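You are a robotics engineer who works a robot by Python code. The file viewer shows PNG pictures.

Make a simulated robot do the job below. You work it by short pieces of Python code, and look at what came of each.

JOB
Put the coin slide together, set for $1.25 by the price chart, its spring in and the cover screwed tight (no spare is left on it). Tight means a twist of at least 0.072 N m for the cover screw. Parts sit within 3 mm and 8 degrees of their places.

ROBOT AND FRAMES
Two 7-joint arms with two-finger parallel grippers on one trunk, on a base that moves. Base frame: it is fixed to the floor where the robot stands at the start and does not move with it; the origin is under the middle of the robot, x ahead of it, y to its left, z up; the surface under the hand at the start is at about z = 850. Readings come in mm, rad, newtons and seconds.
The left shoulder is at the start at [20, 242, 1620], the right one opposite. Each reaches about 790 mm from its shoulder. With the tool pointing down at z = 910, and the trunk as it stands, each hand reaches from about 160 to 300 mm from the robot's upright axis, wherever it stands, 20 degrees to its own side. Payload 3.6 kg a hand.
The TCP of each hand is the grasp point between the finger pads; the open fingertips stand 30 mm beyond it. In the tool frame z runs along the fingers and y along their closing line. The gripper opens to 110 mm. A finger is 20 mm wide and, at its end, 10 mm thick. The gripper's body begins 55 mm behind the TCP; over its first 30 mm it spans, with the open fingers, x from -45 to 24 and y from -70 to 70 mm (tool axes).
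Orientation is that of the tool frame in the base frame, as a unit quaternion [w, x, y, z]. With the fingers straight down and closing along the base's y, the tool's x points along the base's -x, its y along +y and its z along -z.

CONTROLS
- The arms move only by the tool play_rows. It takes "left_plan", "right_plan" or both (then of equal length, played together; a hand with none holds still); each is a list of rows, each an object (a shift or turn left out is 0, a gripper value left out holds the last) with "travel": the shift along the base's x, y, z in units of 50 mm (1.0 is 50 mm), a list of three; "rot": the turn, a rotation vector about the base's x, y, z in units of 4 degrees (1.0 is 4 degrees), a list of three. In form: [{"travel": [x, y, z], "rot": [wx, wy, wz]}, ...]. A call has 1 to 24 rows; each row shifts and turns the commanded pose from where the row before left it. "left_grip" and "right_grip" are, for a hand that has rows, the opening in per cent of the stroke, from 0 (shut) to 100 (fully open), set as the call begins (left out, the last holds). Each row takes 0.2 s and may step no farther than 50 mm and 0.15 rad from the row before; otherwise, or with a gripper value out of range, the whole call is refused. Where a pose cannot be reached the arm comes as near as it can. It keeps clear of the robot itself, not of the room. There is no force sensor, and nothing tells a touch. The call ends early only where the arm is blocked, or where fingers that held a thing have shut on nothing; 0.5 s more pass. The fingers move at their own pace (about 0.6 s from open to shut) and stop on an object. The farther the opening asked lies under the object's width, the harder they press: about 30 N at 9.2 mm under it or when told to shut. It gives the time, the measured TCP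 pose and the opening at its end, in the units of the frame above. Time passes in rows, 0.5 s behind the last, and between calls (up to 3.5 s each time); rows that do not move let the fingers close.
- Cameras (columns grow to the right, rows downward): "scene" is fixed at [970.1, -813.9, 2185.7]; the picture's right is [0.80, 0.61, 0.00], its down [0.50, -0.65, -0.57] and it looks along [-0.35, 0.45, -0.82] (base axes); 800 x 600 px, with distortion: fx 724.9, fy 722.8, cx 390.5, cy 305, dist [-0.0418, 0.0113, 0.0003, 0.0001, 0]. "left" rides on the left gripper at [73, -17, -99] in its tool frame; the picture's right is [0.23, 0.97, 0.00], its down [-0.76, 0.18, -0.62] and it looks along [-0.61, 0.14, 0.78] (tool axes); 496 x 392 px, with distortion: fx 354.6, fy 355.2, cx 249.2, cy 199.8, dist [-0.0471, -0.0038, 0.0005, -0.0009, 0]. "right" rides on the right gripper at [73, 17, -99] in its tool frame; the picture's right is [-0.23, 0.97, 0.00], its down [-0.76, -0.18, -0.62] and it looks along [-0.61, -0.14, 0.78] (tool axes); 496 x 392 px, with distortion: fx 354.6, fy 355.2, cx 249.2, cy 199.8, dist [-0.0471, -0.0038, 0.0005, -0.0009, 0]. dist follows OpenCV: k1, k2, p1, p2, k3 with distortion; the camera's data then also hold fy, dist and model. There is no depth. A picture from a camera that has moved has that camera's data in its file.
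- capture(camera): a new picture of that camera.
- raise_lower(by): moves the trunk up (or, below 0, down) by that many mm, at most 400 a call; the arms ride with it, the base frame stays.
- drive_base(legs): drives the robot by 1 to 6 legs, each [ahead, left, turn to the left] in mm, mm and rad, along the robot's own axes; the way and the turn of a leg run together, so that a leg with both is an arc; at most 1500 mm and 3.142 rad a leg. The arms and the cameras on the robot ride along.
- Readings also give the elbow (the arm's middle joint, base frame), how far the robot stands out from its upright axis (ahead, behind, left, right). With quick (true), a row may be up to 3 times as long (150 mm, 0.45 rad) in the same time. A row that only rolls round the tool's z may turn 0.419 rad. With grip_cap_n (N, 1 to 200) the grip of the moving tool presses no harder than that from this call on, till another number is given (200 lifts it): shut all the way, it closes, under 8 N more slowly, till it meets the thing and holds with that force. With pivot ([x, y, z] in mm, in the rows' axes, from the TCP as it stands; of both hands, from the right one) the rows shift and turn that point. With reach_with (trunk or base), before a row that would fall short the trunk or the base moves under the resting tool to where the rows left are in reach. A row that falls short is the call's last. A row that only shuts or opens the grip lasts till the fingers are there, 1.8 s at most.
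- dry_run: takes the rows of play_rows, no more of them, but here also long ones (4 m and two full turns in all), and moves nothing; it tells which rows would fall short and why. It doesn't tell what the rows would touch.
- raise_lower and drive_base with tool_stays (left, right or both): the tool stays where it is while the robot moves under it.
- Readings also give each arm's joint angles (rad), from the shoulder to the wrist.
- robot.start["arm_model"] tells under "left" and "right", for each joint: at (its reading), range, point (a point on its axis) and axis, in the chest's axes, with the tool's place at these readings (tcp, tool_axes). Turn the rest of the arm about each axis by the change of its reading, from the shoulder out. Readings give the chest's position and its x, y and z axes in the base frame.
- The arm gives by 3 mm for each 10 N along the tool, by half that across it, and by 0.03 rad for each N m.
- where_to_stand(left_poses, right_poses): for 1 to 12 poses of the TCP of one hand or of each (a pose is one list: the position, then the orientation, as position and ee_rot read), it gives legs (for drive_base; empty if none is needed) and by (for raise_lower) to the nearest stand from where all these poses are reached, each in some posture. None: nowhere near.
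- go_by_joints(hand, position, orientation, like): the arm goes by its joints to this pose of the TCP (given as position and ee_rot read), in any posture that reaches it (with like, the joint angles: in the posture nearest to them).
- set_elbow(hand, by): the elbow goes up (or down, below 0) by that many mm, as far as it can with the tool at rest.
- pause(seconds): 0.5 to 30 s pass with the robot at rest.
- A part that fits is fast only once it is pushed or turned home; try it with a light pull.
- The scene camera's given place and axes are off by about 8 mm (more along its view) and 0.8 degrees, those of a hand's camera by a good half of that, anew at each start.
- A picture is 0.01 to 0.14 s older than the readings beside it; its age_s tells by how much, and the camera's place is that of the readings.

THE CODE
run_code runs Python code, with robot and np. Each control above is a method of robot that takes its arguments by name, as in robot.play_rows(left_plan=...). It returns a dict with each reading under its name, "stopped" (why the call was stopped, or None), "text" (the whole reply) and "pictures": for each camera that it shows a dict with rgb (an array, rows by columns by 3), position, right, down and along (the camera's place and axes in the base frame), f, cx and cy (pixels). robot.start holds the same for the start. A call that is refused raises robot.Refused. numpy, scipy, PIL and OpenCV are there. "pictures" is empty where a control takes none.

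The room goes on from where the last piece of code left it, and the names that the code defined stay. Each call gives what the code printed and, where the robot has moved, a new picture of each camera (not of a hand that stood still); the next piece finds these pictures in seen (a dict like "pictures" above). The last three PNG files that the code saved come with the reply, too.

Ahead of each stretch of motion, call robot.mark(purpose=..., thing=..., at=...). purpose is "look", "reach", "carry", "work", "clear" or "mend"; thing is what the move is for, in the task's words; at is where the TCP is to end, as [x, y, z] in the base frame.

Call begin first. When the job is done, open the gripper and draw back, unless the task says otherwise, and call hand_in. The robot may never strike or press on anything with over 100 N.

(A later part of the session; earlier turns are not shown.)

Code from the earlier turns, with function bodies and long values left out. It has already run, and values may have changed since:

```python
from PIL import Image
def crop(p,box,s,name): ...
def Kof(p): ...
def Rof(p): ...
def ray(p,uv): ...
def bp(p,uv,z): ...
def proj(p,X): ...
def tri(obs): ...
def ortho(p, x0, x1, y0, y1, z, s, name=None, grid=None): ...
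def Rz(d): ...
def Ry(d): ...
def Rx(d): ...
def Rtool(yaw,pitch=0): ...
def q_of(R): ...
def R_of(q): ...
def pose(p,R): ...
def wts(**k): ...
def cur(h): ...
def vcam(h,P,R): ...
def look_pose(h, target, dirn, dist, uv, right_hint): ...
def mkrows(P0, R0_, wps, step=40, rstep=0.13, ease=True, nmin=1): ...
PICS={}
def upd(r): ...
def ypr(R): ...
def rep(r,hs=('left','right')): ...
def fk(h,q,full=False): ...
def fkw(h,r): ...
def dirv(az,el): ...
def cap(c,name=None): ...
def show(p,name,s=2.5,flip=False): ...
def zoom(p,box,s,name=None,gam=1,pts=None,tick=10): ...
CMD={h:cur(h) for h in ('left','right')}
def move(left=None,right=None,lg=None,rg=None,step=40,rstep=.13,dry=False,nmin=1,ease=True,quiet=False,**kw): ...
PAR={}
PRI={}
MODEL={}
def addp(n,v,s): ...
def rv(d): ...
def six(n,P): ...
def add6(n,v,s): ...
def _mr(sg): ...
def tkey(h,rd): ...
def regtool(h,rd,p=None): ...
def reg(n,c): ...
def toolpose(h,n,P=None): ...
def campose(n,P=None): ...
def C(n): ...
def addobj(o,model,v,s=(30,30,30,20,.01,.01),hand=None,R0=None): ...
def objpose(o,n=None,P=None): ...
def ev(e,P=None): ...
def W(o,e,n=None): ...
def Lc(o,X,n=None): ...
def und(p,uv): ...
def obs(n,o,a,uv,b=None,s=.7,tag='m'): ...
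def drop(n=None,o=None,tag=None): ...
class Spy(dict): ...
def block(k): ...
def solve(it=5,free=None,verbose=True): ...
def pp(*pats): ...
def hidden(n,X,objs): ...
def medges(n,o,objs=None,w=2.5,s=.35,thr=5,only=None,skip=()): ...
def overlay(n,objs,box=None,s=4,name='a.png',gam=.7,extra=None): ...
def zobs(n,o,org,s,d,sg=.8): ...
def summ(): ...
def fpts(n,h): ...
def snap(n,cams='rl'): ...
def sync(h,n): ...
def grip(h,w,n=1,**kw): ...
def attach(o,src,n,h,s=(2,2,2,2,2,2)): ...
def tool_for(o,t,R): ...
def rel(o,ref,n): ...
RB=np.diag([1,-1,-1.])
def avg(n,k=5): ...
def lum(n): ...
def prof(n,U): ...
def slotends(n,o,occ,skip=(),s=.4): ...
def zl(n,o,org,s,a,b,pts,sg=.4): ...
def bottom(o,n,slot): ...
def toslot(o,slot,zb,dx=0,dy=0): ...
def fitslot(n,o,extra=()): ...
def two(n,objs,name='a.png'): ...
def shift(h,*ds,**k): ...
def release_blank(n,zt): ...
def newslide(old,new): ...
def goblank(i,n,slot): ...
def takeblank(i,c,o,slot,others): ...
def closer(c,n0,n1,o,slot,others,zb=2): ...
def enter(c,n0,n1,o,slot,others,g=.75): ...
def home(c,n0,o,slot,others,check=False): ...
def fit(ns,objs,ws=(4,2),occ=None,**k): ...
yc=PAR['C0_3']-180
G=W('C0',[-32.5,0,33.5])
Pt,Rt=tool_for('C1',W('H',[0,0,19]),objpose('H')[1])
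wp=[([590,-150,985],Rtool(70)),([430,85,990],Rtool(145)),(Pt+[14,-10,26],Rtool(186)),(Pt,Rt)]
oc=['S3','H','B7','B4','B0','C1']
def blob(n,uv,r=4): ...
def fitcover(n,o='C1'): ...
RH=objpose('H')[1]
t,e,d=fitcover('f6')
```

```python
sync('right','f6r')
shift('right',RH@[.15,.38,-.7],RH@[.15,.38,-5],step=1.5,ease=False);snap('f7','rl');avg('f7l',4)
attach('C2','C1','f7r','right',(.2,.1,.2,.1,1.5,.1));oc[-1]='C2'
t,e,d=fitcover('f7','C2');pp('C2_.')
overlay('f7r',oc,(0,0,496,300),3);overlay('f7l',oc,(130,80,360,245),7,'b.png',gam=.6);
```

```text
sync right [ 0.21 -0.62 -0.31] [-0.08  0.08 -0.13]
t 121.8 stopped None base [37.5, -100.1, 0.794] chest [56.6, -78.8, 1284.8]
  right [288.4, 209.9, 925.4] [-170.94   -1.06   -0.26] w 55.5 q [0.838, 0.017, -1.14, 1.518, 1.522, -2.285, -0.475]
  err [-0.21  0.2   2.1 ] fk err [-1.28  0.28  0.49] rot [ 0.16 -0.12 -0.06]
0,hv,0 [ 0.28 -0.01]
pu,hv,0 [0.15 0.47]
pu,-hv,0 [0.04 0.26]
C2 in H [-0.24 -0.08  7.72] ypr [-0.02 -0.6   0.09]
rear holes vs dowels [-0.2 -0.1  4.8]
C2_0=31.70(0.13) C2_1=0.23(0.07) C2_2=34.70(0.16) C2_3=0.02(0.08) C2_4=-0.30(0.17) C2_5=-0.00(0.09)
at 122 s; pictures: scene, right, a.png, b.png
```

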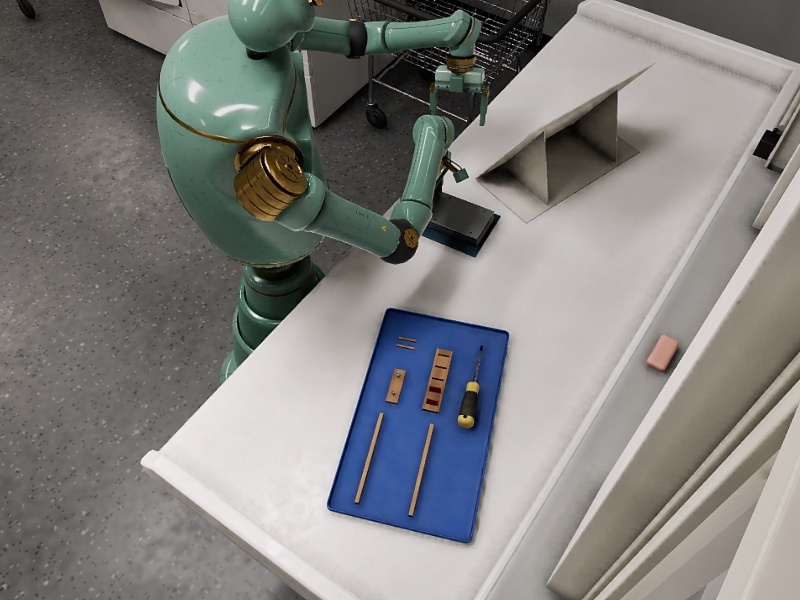

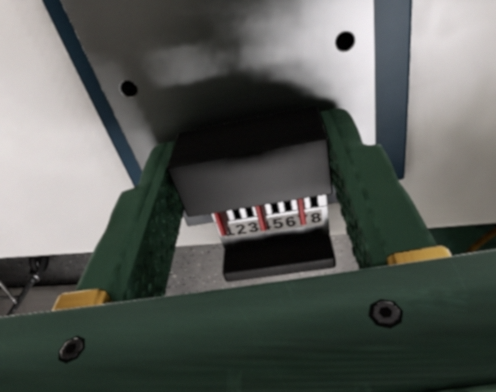

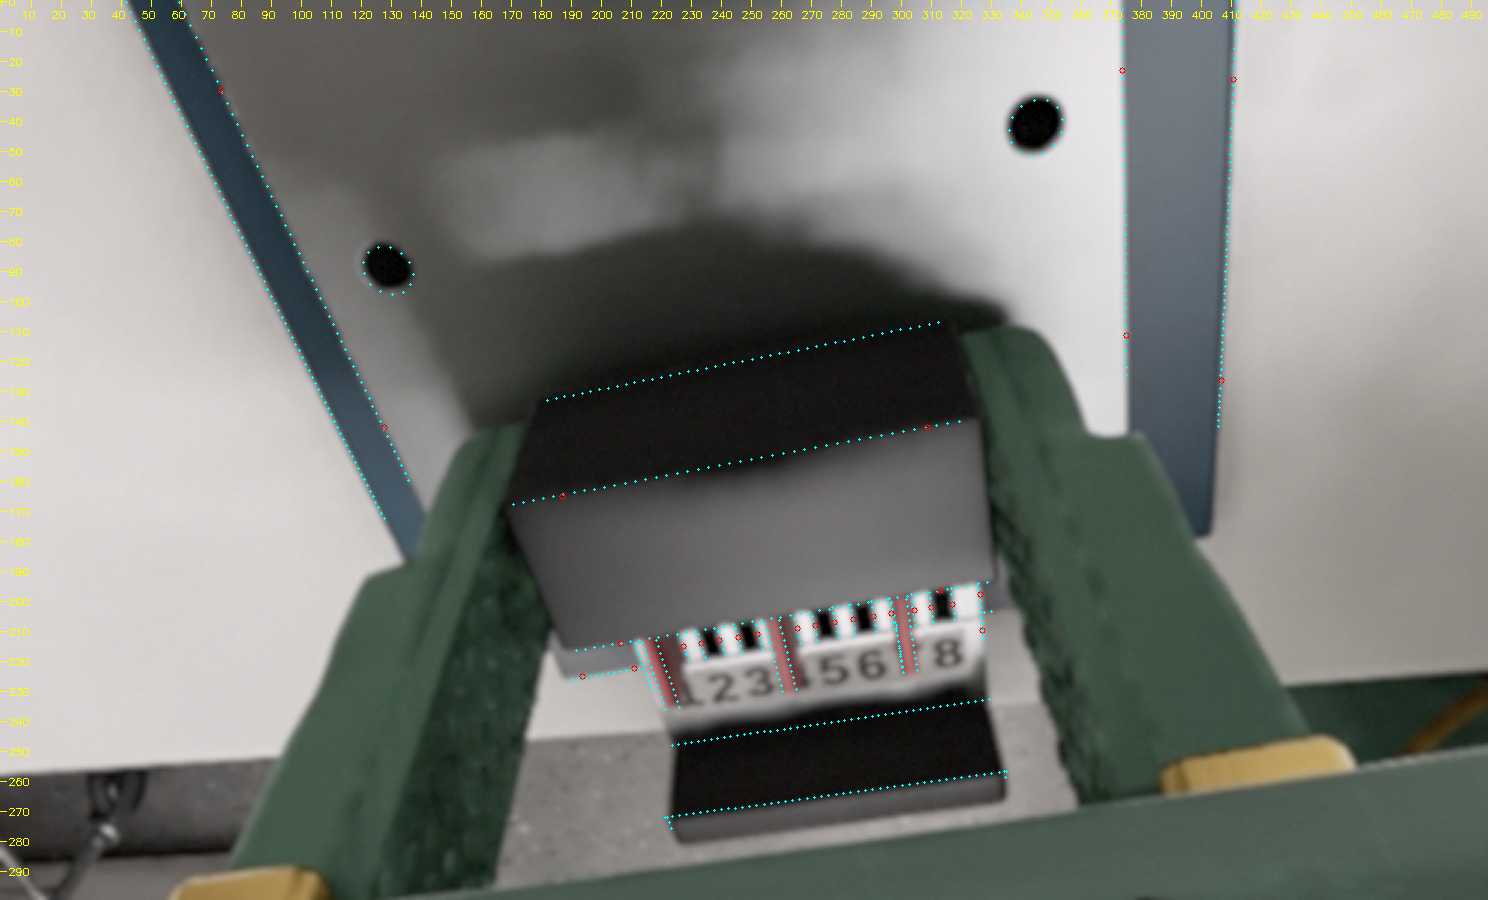

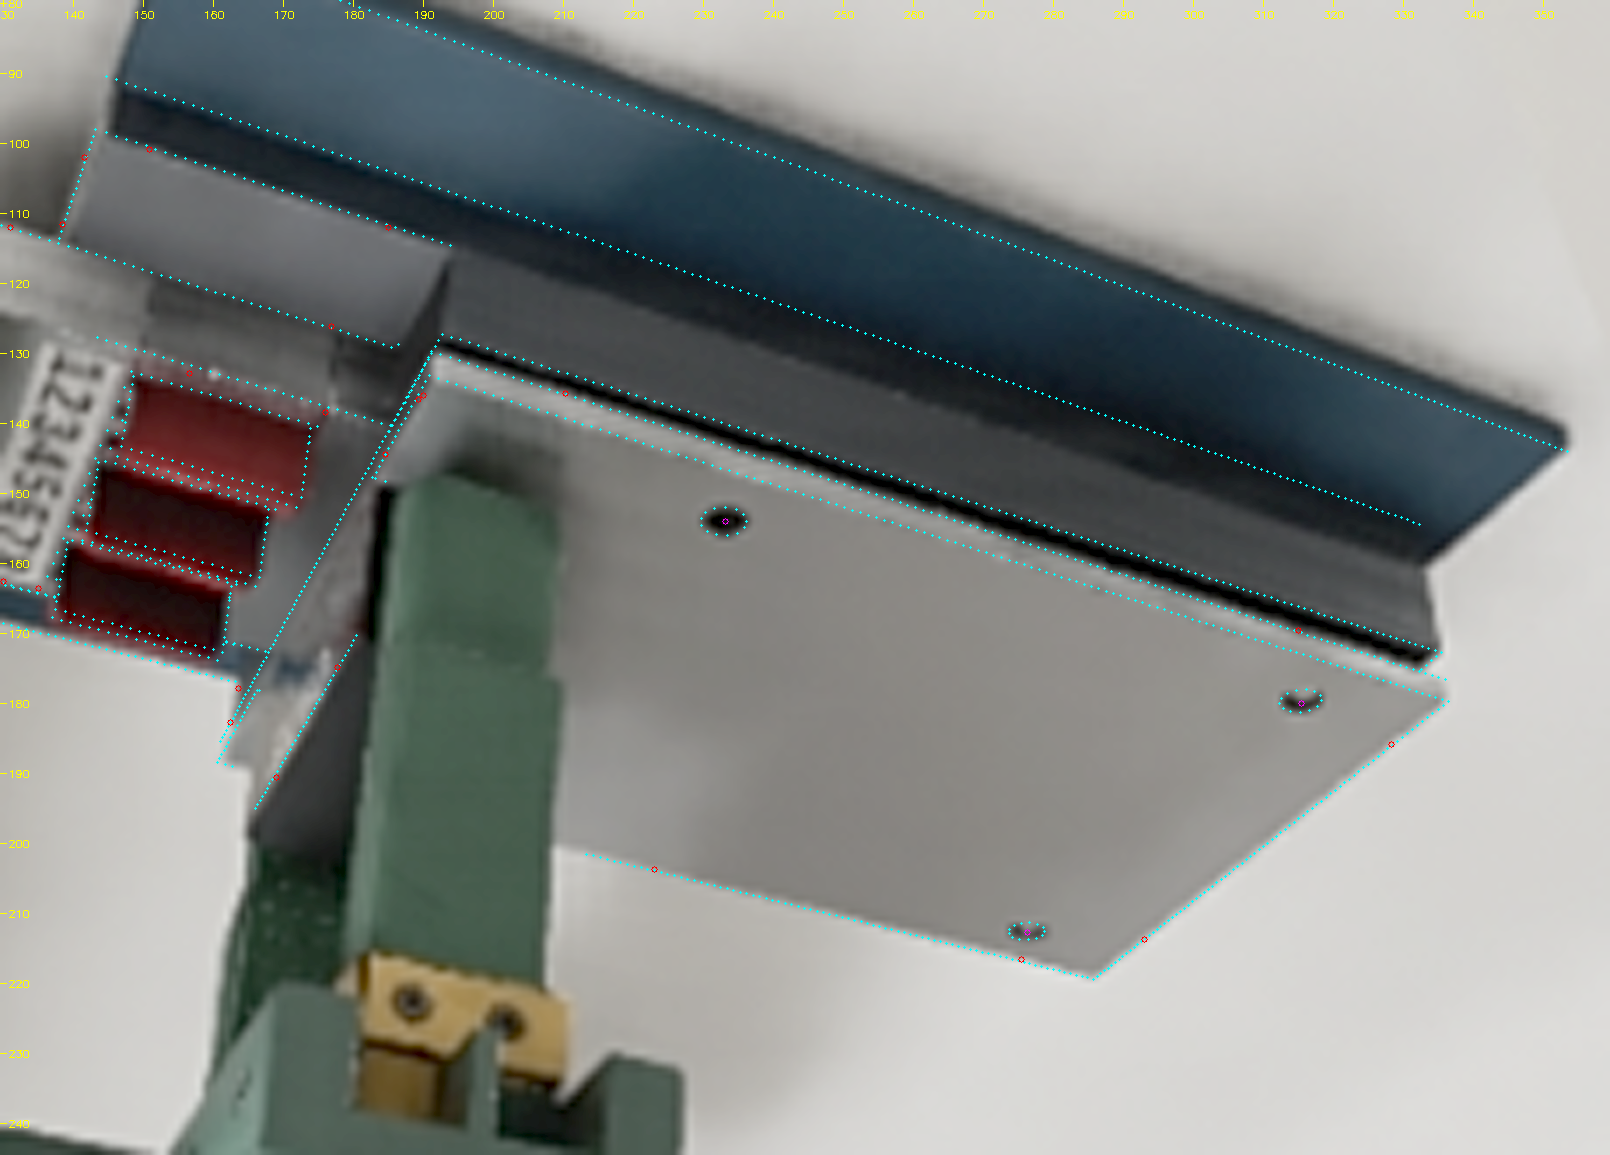

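```python
sync('right','f7r')
P,R=CMD['right'];Rn=RH@Ry(.3)@RH.T@R
r=move(right=[(P+RH@[.45,0,-4.4],Rn)],step=1.6,ease=False);snap('f8','rl');avg('f8l',4)
attach('C3','C1','f8r','right',(.2,.1,.2,.1,1.5,.1));oc[-1]='C3'
fit(['f8r','f8l'],['S3','H','C3'],occ=oc);rel('C3','H','f8r')
overlay('f8r',oc,(0,0,496,300),3);zoom(PICS['f8l'],(130,80,360,245),7,'b.png',gam=.6);
```

```text
sync right [-0.15  0.07  0.44] [ 0.1  -0.08  0.01]
t 122.7 stopped None base [37.4, -100.2, 0.794] chest [56.1, -79.5, 1284.9]
  right [287.6, 209.9, 921.5] [-170.94   -0.93   -0.16] w 55.3 q [0.834, 0.016, -1.136, 1.504, 1.511, -2.271, -0.494]
  err [-1.32  0.06  2.15] fk err [-0.47  0.33  1.36] rot [-0.02 -0.23 -0.06]
C3 in H [-0.02  0.01  4.85] ypr [ 0.02 -0.25  0.09]
at 123 s; pictures: scene, a.png, b.png
```

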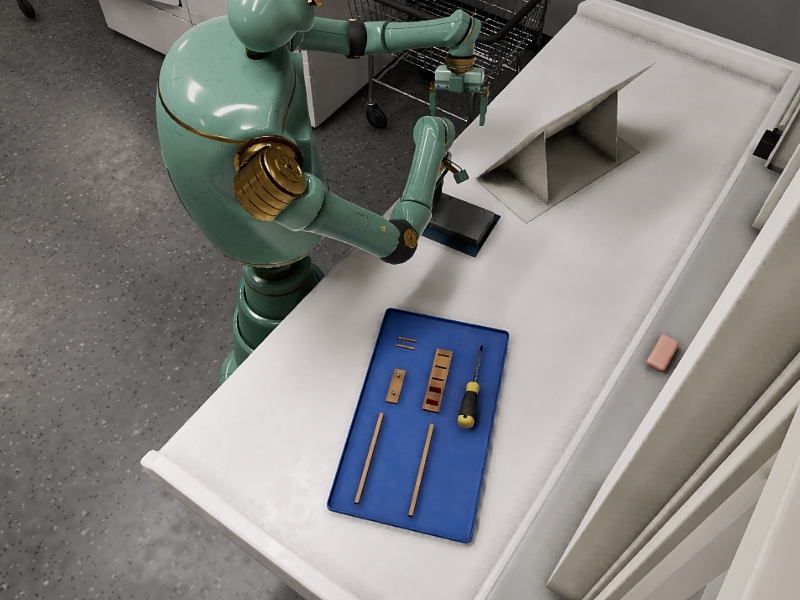

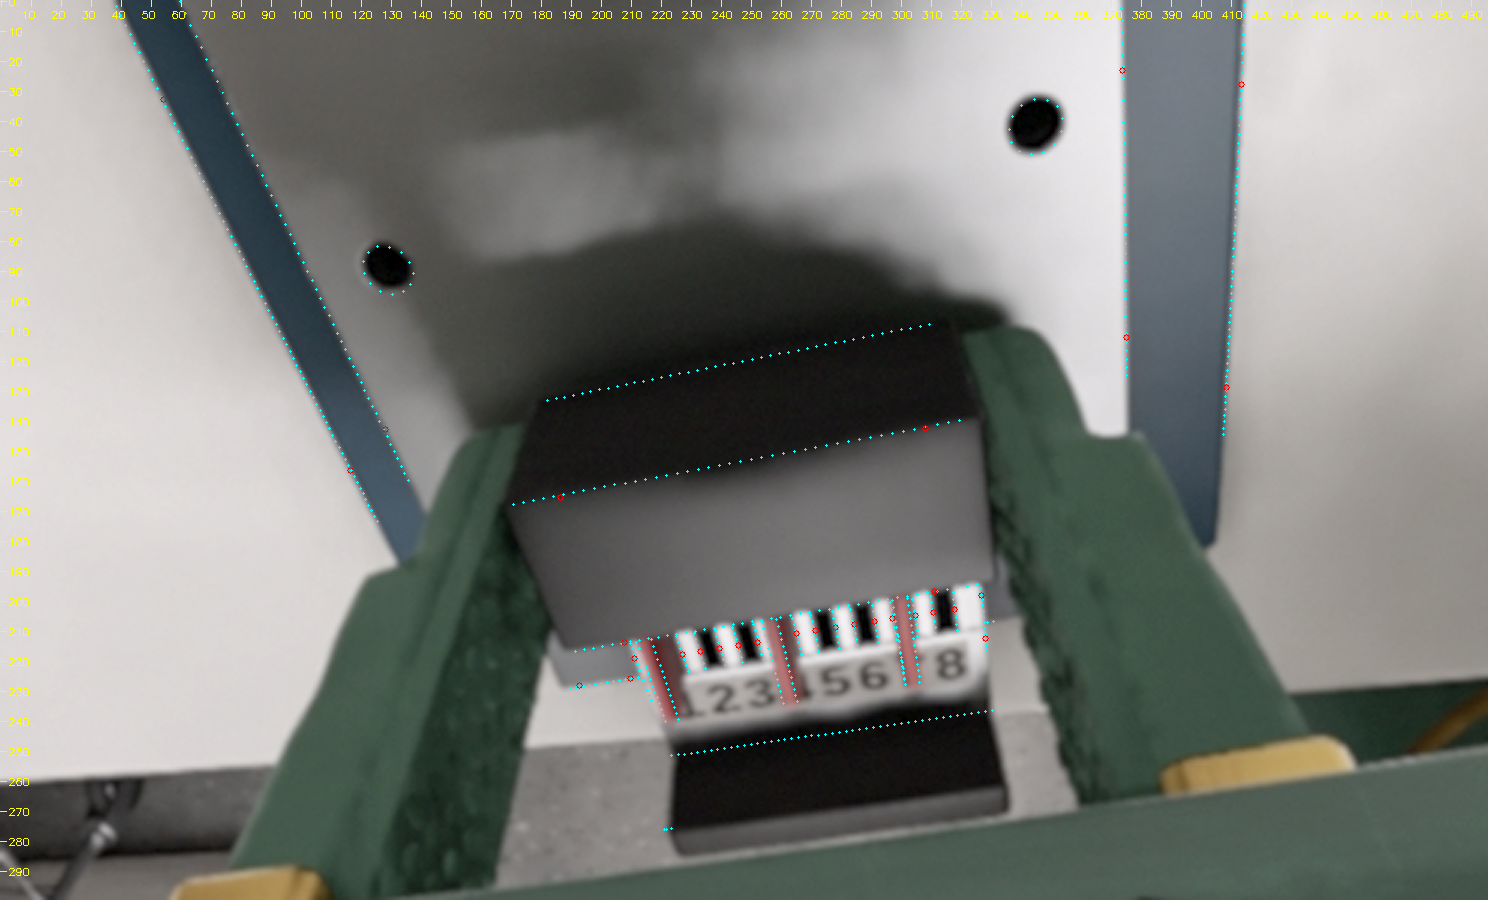

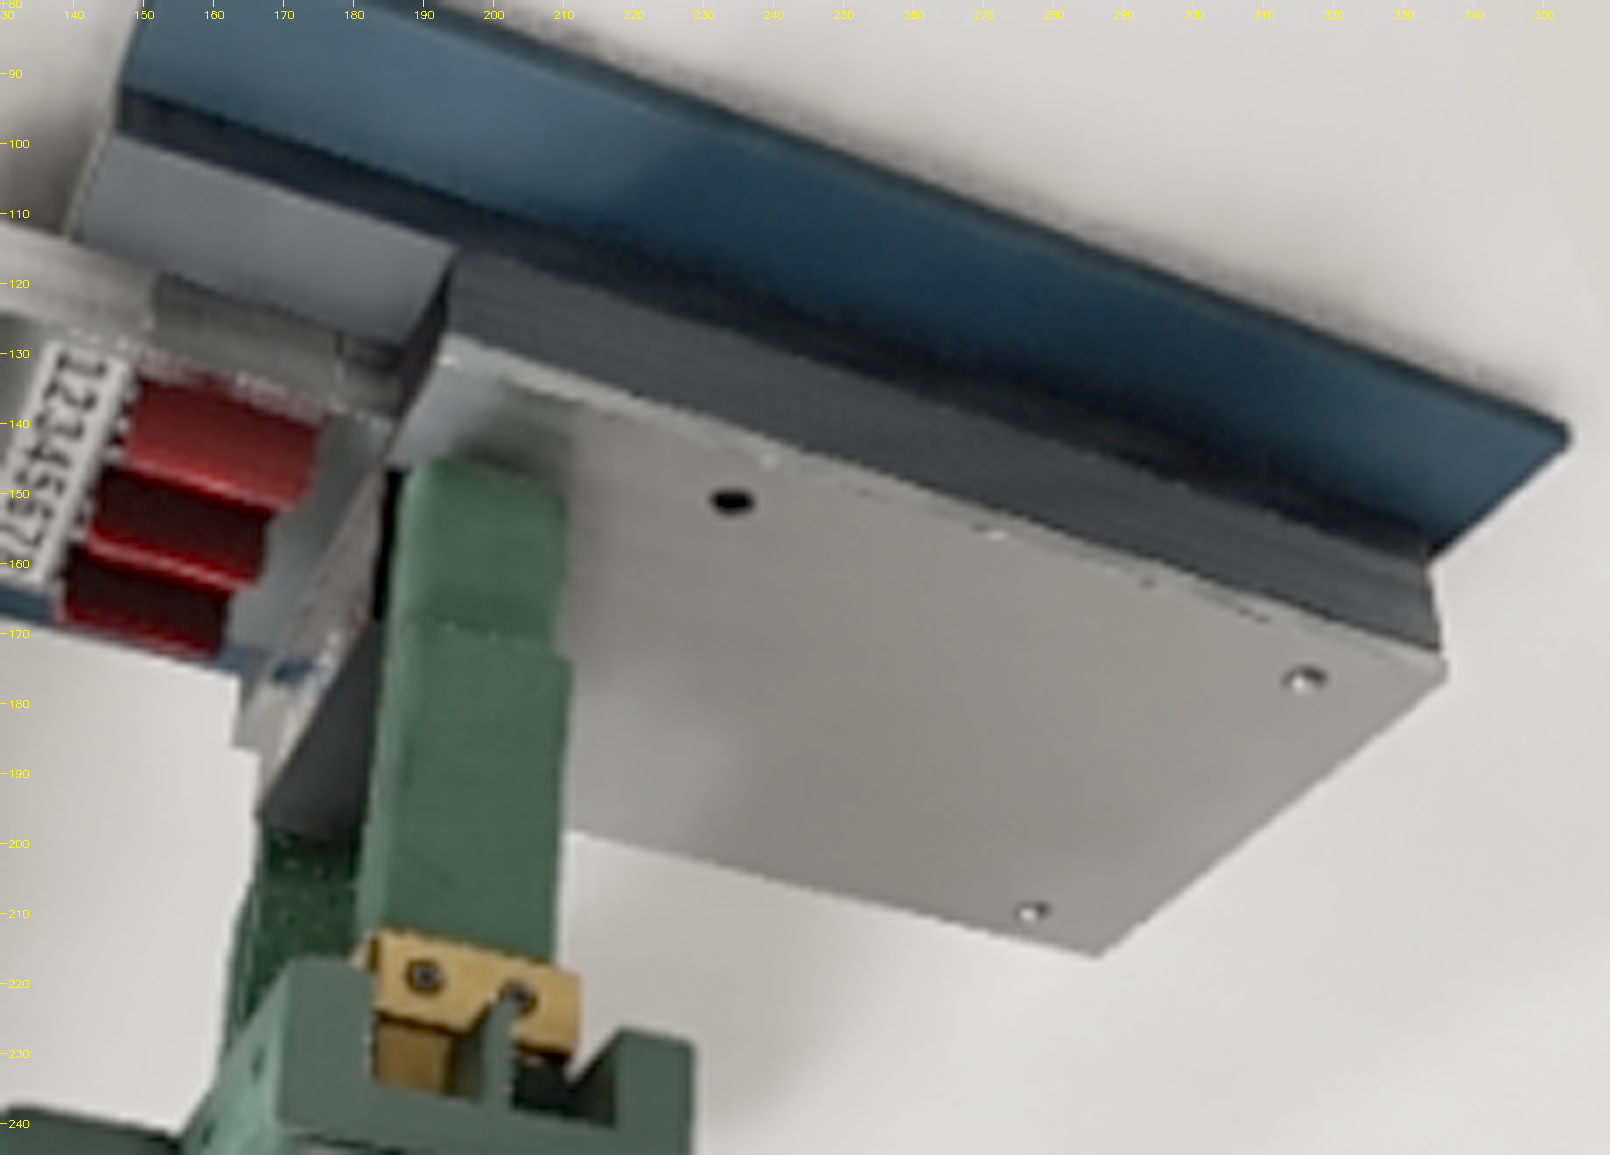

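```python
P,R=CMD['right'];robot.mark(purpose='clear',thing='cover',at=(P+[0,0,45]).tolist())
grip('right',66);shift('right',[0,0,45],step=22);snap('f9','rl')
t,_=objpose('C3','f8r');addobj('C4','C',list(t)+[PAR['H_3'],0,0],(1,1,1,.5,.1,.1));oc[-1]='C4'
fit(['f9r','f9l'],['S3','H','C4'],occ=oc);rel('C4','H','f9r');overlay('f9r',oc,(0,0,496,300),3,'b.png')
G=W('Q','0,qs,qh+27');yq=PAR['Q_3'];print(G)
robot.mark(purpose='reach',thing='cover screw',at=G.tolist())
r=move(right=[([400,80,975],Rtool(135)),([490,-150,955],Rtool(52)),(G+[0,0,22],Rtool(yq))],rg=24,step=45,rstep=.145);snap('g1','r');avg('g1r')
fit(['g1r'],['Q','K']);print(Lc('Q',toolpose('right','g1r')[0]));overlay('g1r',['Q','K'],(100,60,320,200),7);
```

```text
grip right 65.7 None [287.9, 210.0, 917.3] t 123.3
t 124.4 stopped None base [37.5, -100.2, 0.794] chest [56.4, -79.1, 1284.5]
  right [288.7, 209.3, 963.6] [-170.94   -0.82   -0.17] w 65.7 q [0.915, 0.026, -1.134, 1.583, 1.703, -2.414, -0.33]
  err [-0.22 -0.54 -0.75] fk err [ 0.02 -0.   -1.  ] rot [-0.03 -0.12 -0.06]
C4 in H [0.32 0.39 4.48] ypr [ 0.03  0.18 -0.06]
[ 511.27 -211.99  895.39]
t 129.7 stopped None base [37.5, -100.2, 0.794] chest [56.4, -79.4, 1284.6]
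  right [512.2, -211.5, 916.7] [24.49 -0.22  0.05] w 24.5 q [0.304, 1.627, -0.962, 2.211, 1.44, -1.138, 1.422]
  err [ 0.93  0.49 -0.69] fk err [-0.85 -0.17 -0.26] rot [-0.05  0.22  0.45]
[ 0.09 22.83 57.19]
at 130 s; pictures: scene, right, b.png, a.png
```

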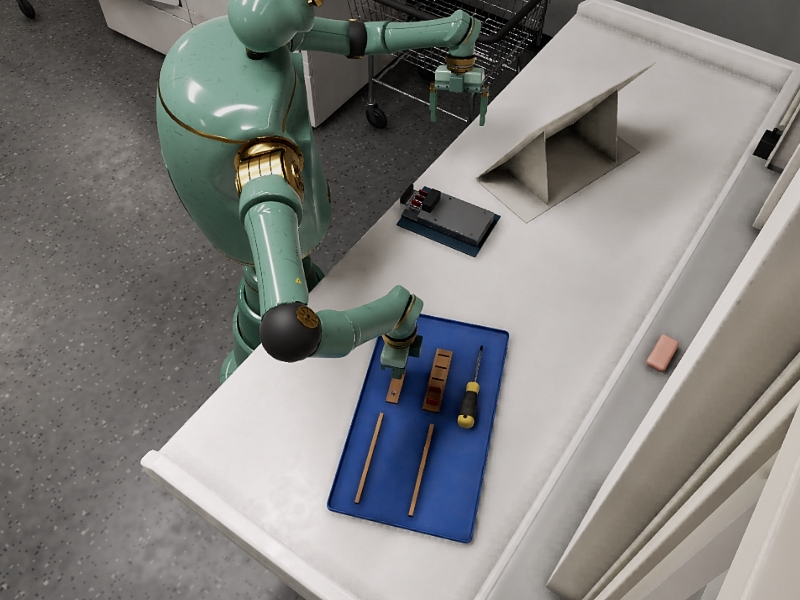

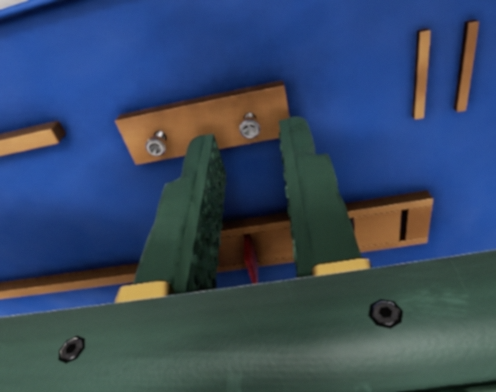

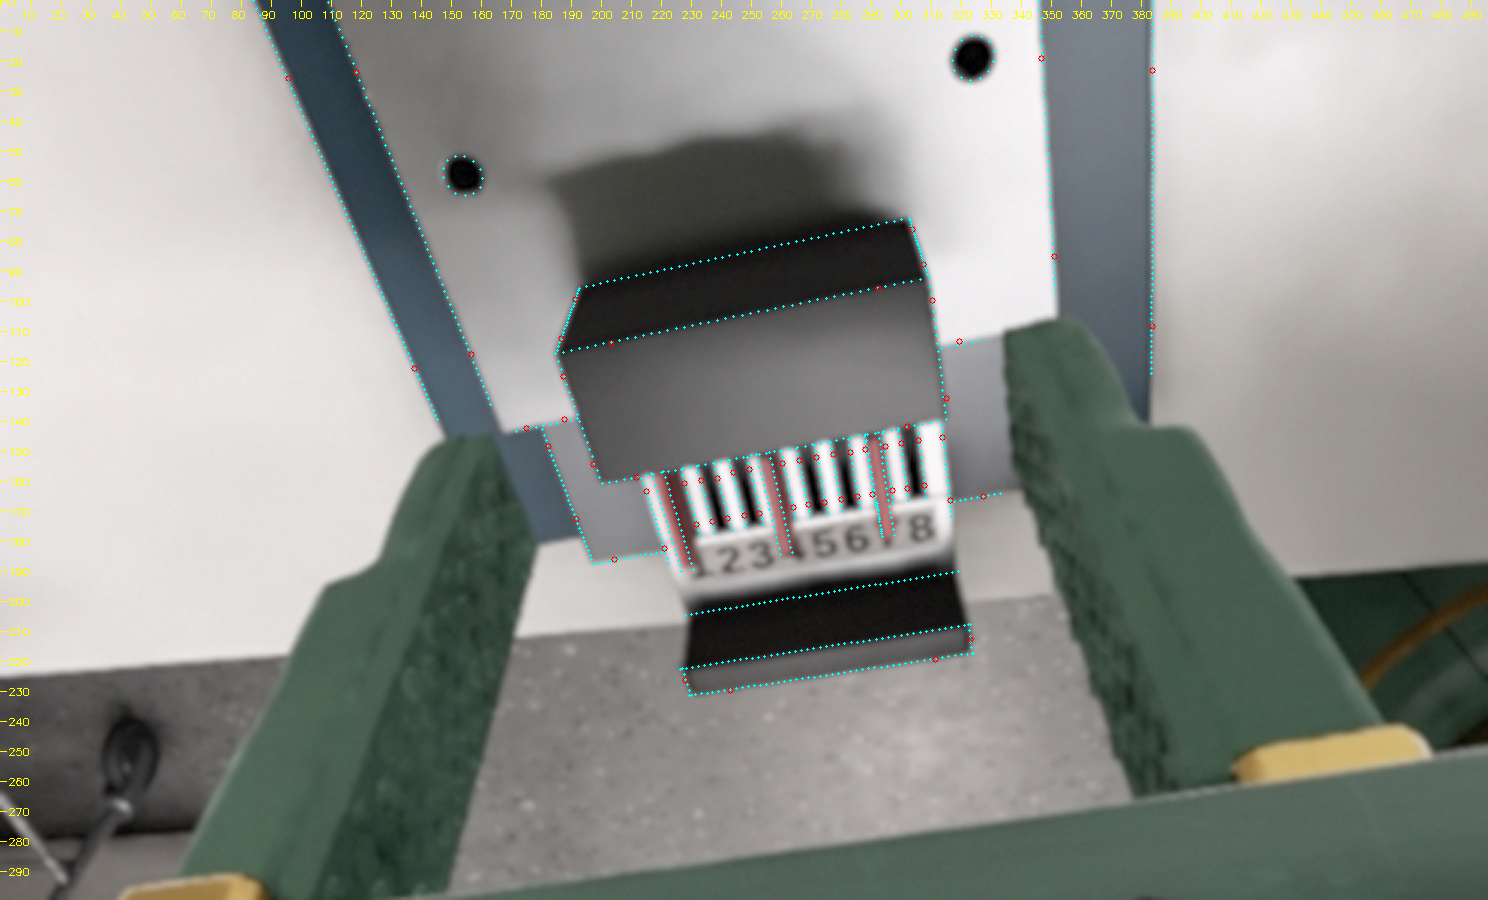

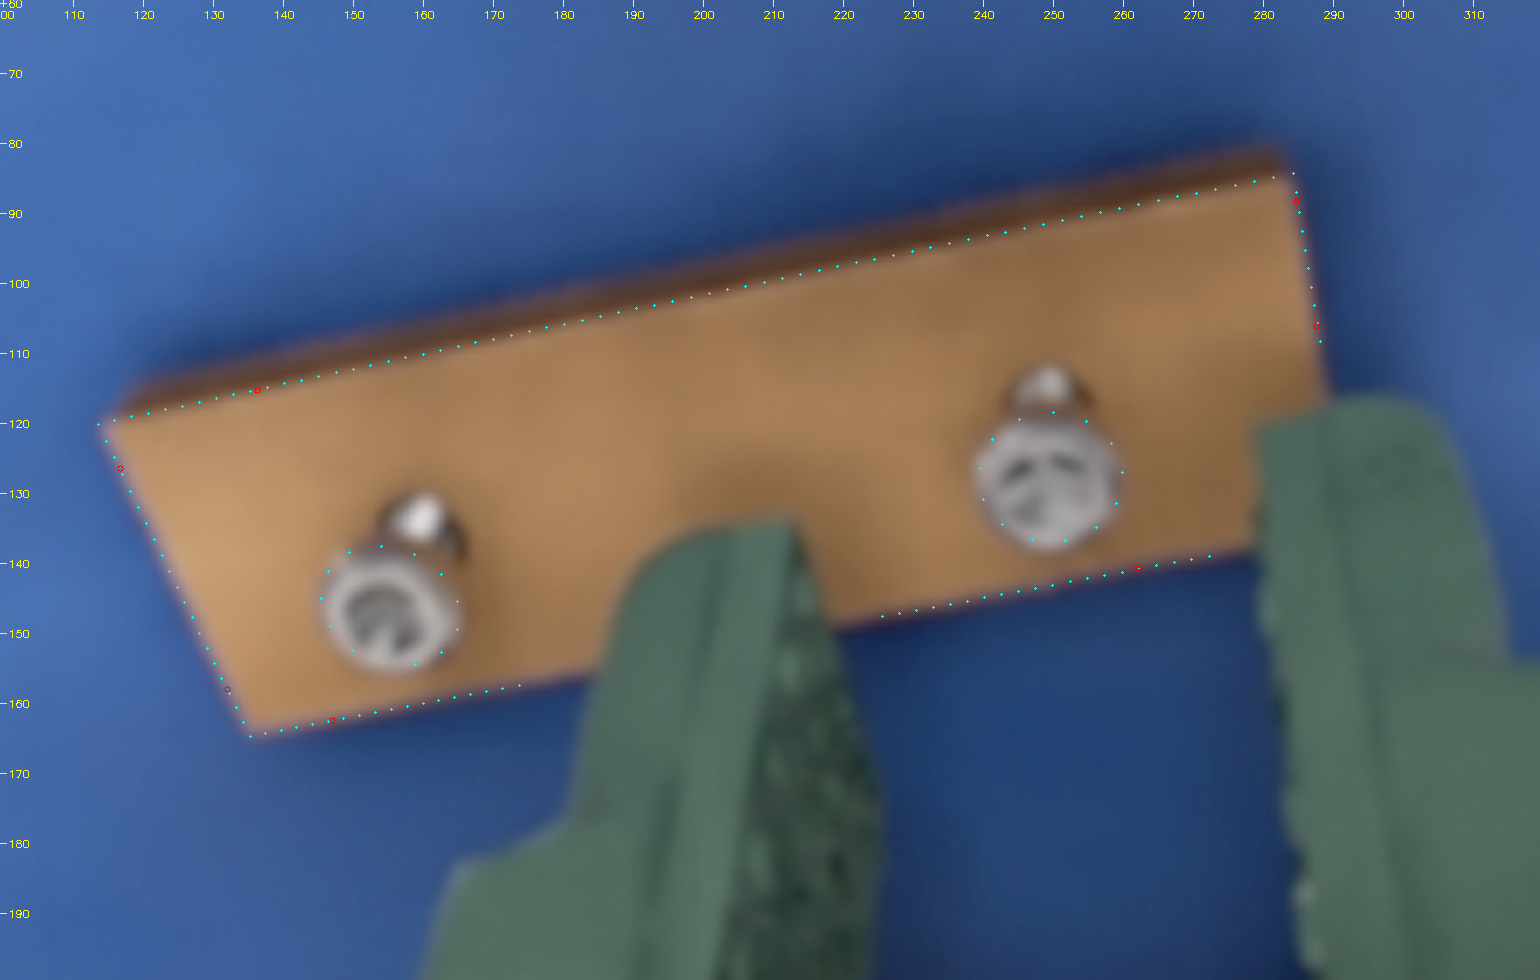

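```python
zobs('g1r','Q',(100,60),7,{'0,qs,qh':(1049,487),'0,-qs,qh':(388,613)},.6);solve(3,verbose=False);pp('Q_[0-3]','q.')
sync('right','g1r');G=W('Q','0,qs+.25,qh+25')
r=move(right=[(G,Rtool(yq))],step=10);snap('g2','r');avg('g2r')
fit(['g2r'],['Q','K']);print(Lc('Q',toolpose('right','g2r')[0]));overlay('g2r',['Q','K'],(100,80,320,220),7);
```

```text
Q_0=520.42(0.19) Q_1=-232.42(0.19) Q_2=859.18(0.44) Q_3=24.03(0.11)
qx=12.70(0.06) qy=40.28(0.09) qs=22.12(0.18) qh=10.14(0.37)
sync right [-0.1   0.45 -1.  ] [-0.16  0.18  0.43]
t 130.9 stopped None base [37.5, -100.2, 0.794] chest [56.5, -79.4, 1284.6]
  right [510.3, -212.6, 894.1] [24.01  0.16  0.2 ] w 24.5 q [0.278, 1.574, -0.984, 2.162, 1.365, -1.105, 1.433]
  err [-1.01 -0.6  -0.22] fk err [-0.47 -1.07 -0.5 ] rot [ 0.25 -0.06 -0.02]
[-0.57 21.86 34.15]
at 131 s; pictures: scene, right, a.png
```

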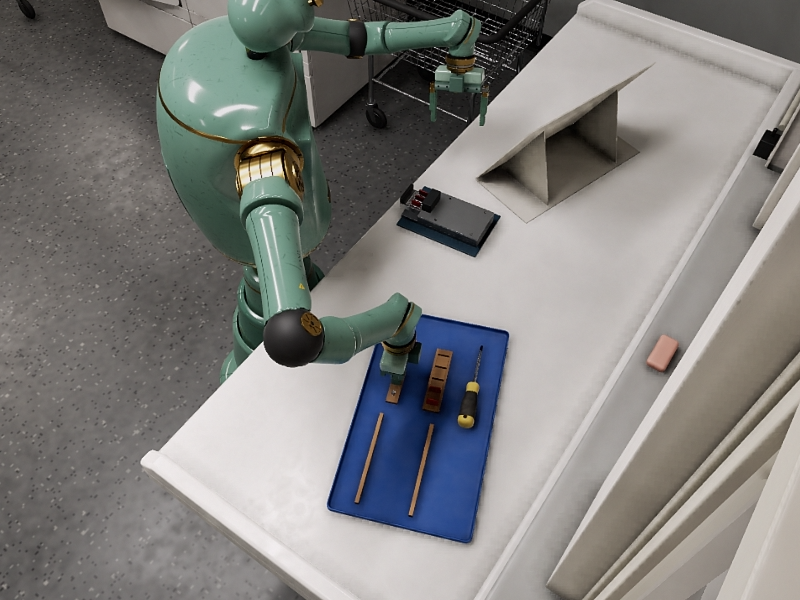

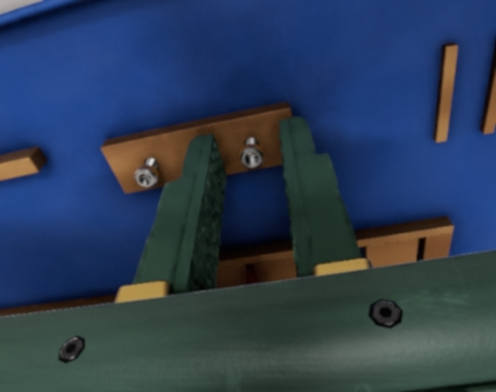

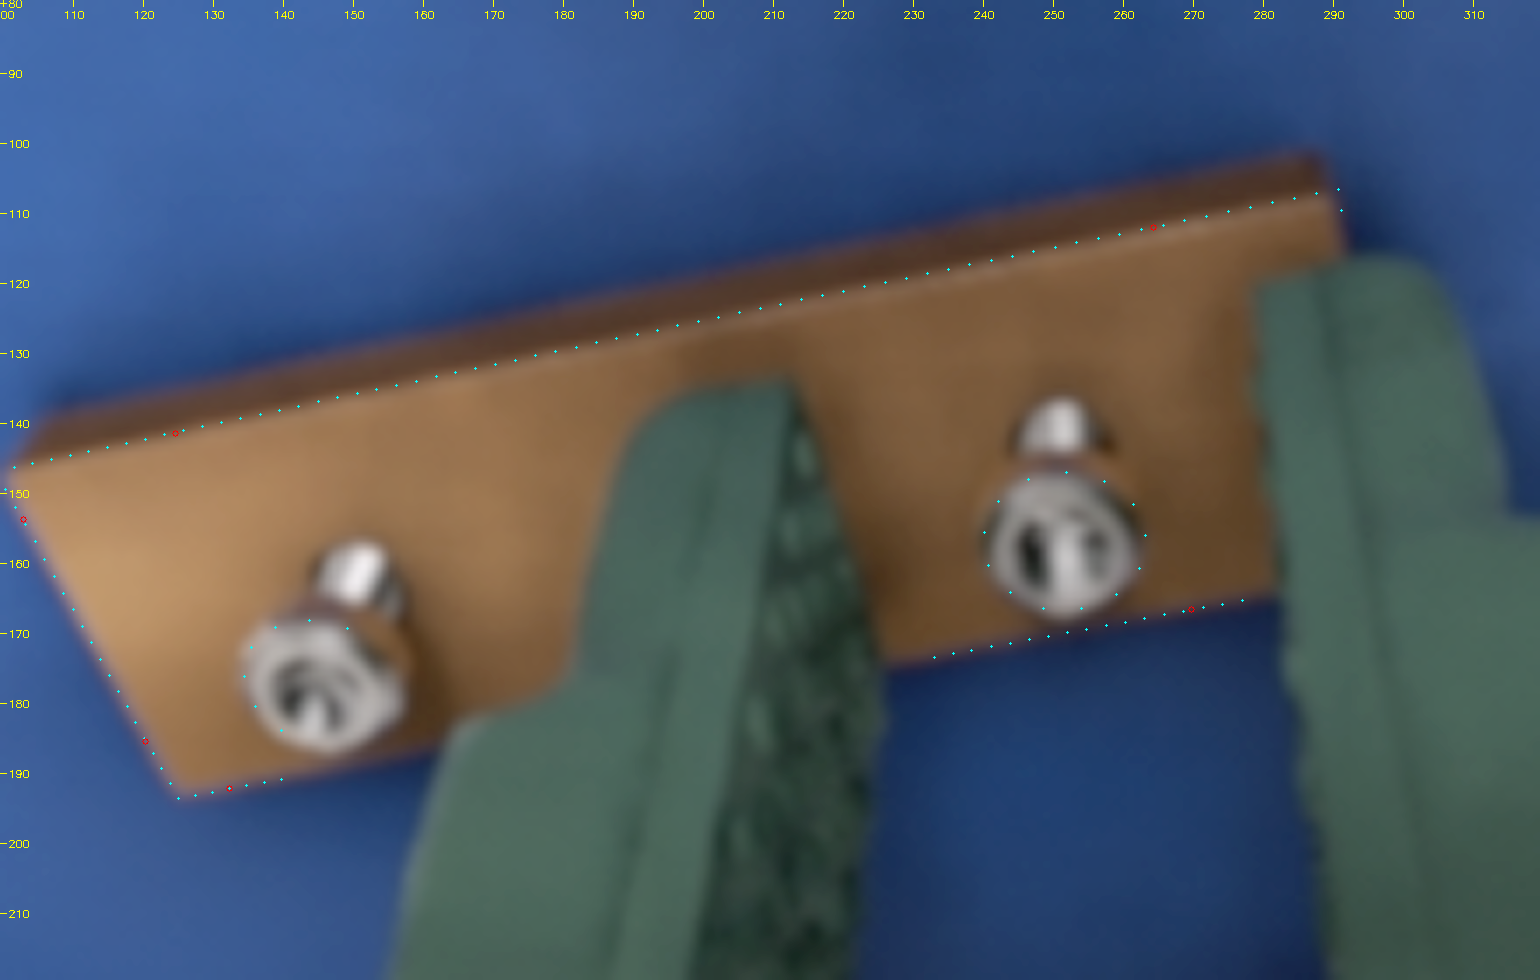

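```python
grip('right',0);snap('g3','r');avg('g3r',3)
robot.mark(purpose='carry',thing='cover screw',at=W('C4','0,-hv,36').tolist())
shift('right',[0,0,26],step=10);snap('g4','r');avg('g4r')
Image.fromarray(np.hstack([zoom(PICS[n],(220,105,285,185),12,None,.7) for n in('g3r','g4r')])).save('a.png')
```

```text
grip right 7.7 None [510.8, -212.3, 894.3] t 131.5
t 132.5 stopped None base [37.5, -100.2, 0.794] chest [56.3, -79.3, 1284.6]
  right [511.2, -212.1, 921.0] [24.01  0.14  0.09] w 7.7 q [0.298, 1.639, -0.958, 2.22, 1.435, -1.126, 1.431]
  err [-0.11 -0.1   0.68] fk err [-1.25 -0.7  -0.7 ] rot [ 0.14 -0.09 -0.02]
at 133 s; pictures: scene, right, a.png
```

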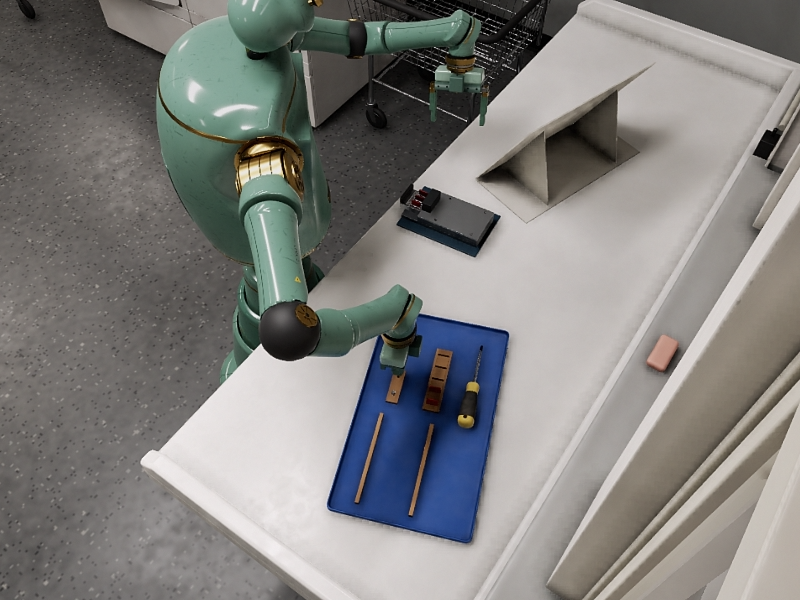

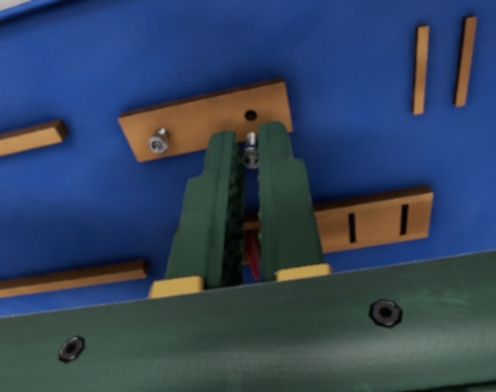

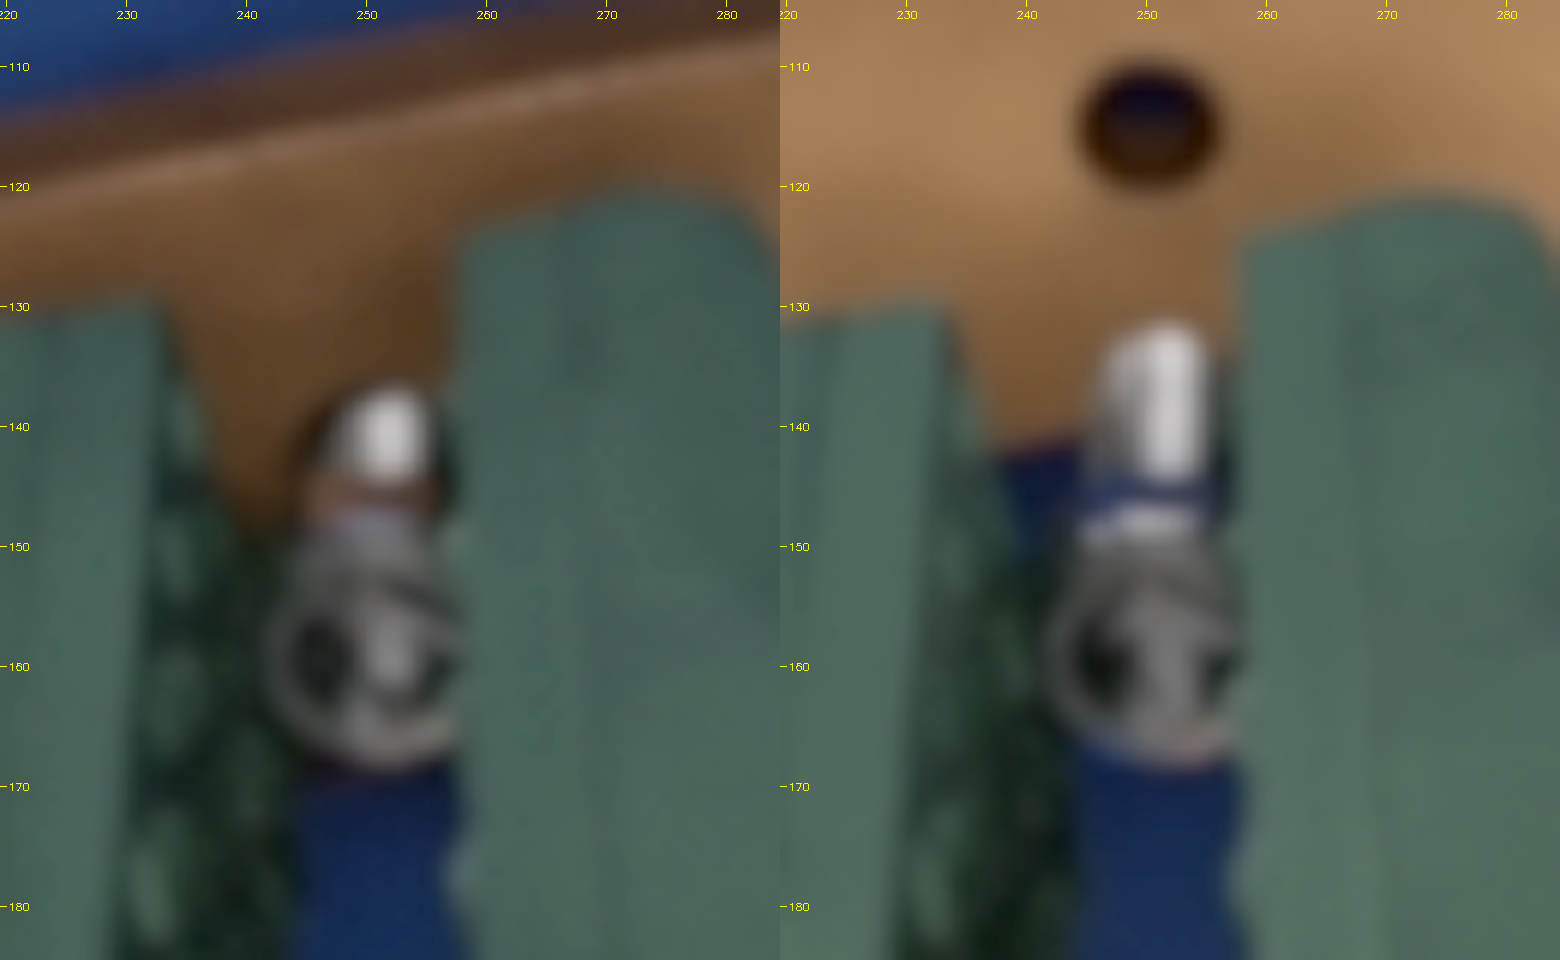

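```python
addp('RL',16,1.5);addp('hr',4.25,.5);addp('hh',4,1);addp('rr',2.3,.3)
MODEL['R']=dict(edges={},draw={'ax':('0,0,0','0,0,-RL')},circ=[('0,0,0','hr'),('0,0,-hh','hr'),('0,0,-RL','rr')],boxes=[('-2.9,-2.9,-hh','2.9,2.9,0'),('-1.6,-1.6,-RL','1.6,1.6,0')])
fit(['g4r'],['Q','K'])
addobj('R1','R',[-.5,0,24,0,0,0],(.5,.15,.5,.01,1.5,.5),hand='right',R0=RB)
zobs('g4r','R1',(155,105),12,{'0,0,0':(1168,664),'rr,0,-RL':(1150,322)},.7)
solve(3,verbose=False);pp('R1_.','RL|rr')
yh=PAR['H_3']+180;T=W('C4','0,-hv,24+RL+9')
r=move(right=[([485,-140,958],Rtool(55)),([385,85,975],Rtool(145)),(T+[5,-10,22],Rtool(yh-3)),(T,Rtool(yh))],step=45,rstep=.145);snap('g5','rl');avg('g5r');avg('g5l')
oc=['S3','H','B7','B4','B0','C4','R1']
fit(['g5r','g5l'],['S3','H','C4'],occ=oc);print(Lc('C4',W('R1','0,0,-RL','g5r')))
overlay('g5r',oc,(0,0,496,300),3)
Image.fromarray(np.hstack([overlay('g5r',oc,(220,100,285,180),12,None),overlay('g5l',oc,(180,175,225,223),20,None)])).save('b.png')
```

```text
R1_0=-1.08(0.34) R1_1=0.04(0.13) R1_2=23.68(0.44) R1_3=-0.00(0.01) R1_4=-0.66(1.35) R1_5=-0.06(0.46)
RL=17.49(0.94) rr=2.40(0.29)
t 137.4 stopped None base [37.5, -100.2, 0.794] chest [56.3, -79.1, 1284.9]
  right [327.0, 174.9, 935.7] [-170.82    0.12    0.11] w 7.7 q [0.803, 0.15, -1.052, 1.663, 1.641, -2.398, -0.449]
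  err [-0.13 -0.86 -1.19] fk err [-0.68  0.05 -0.73] rot [-0.12  0.11  0.27]
[ -0.92 -40.53   7.94]
at 137 s; pictures: scene, right, a.png, b.png
```

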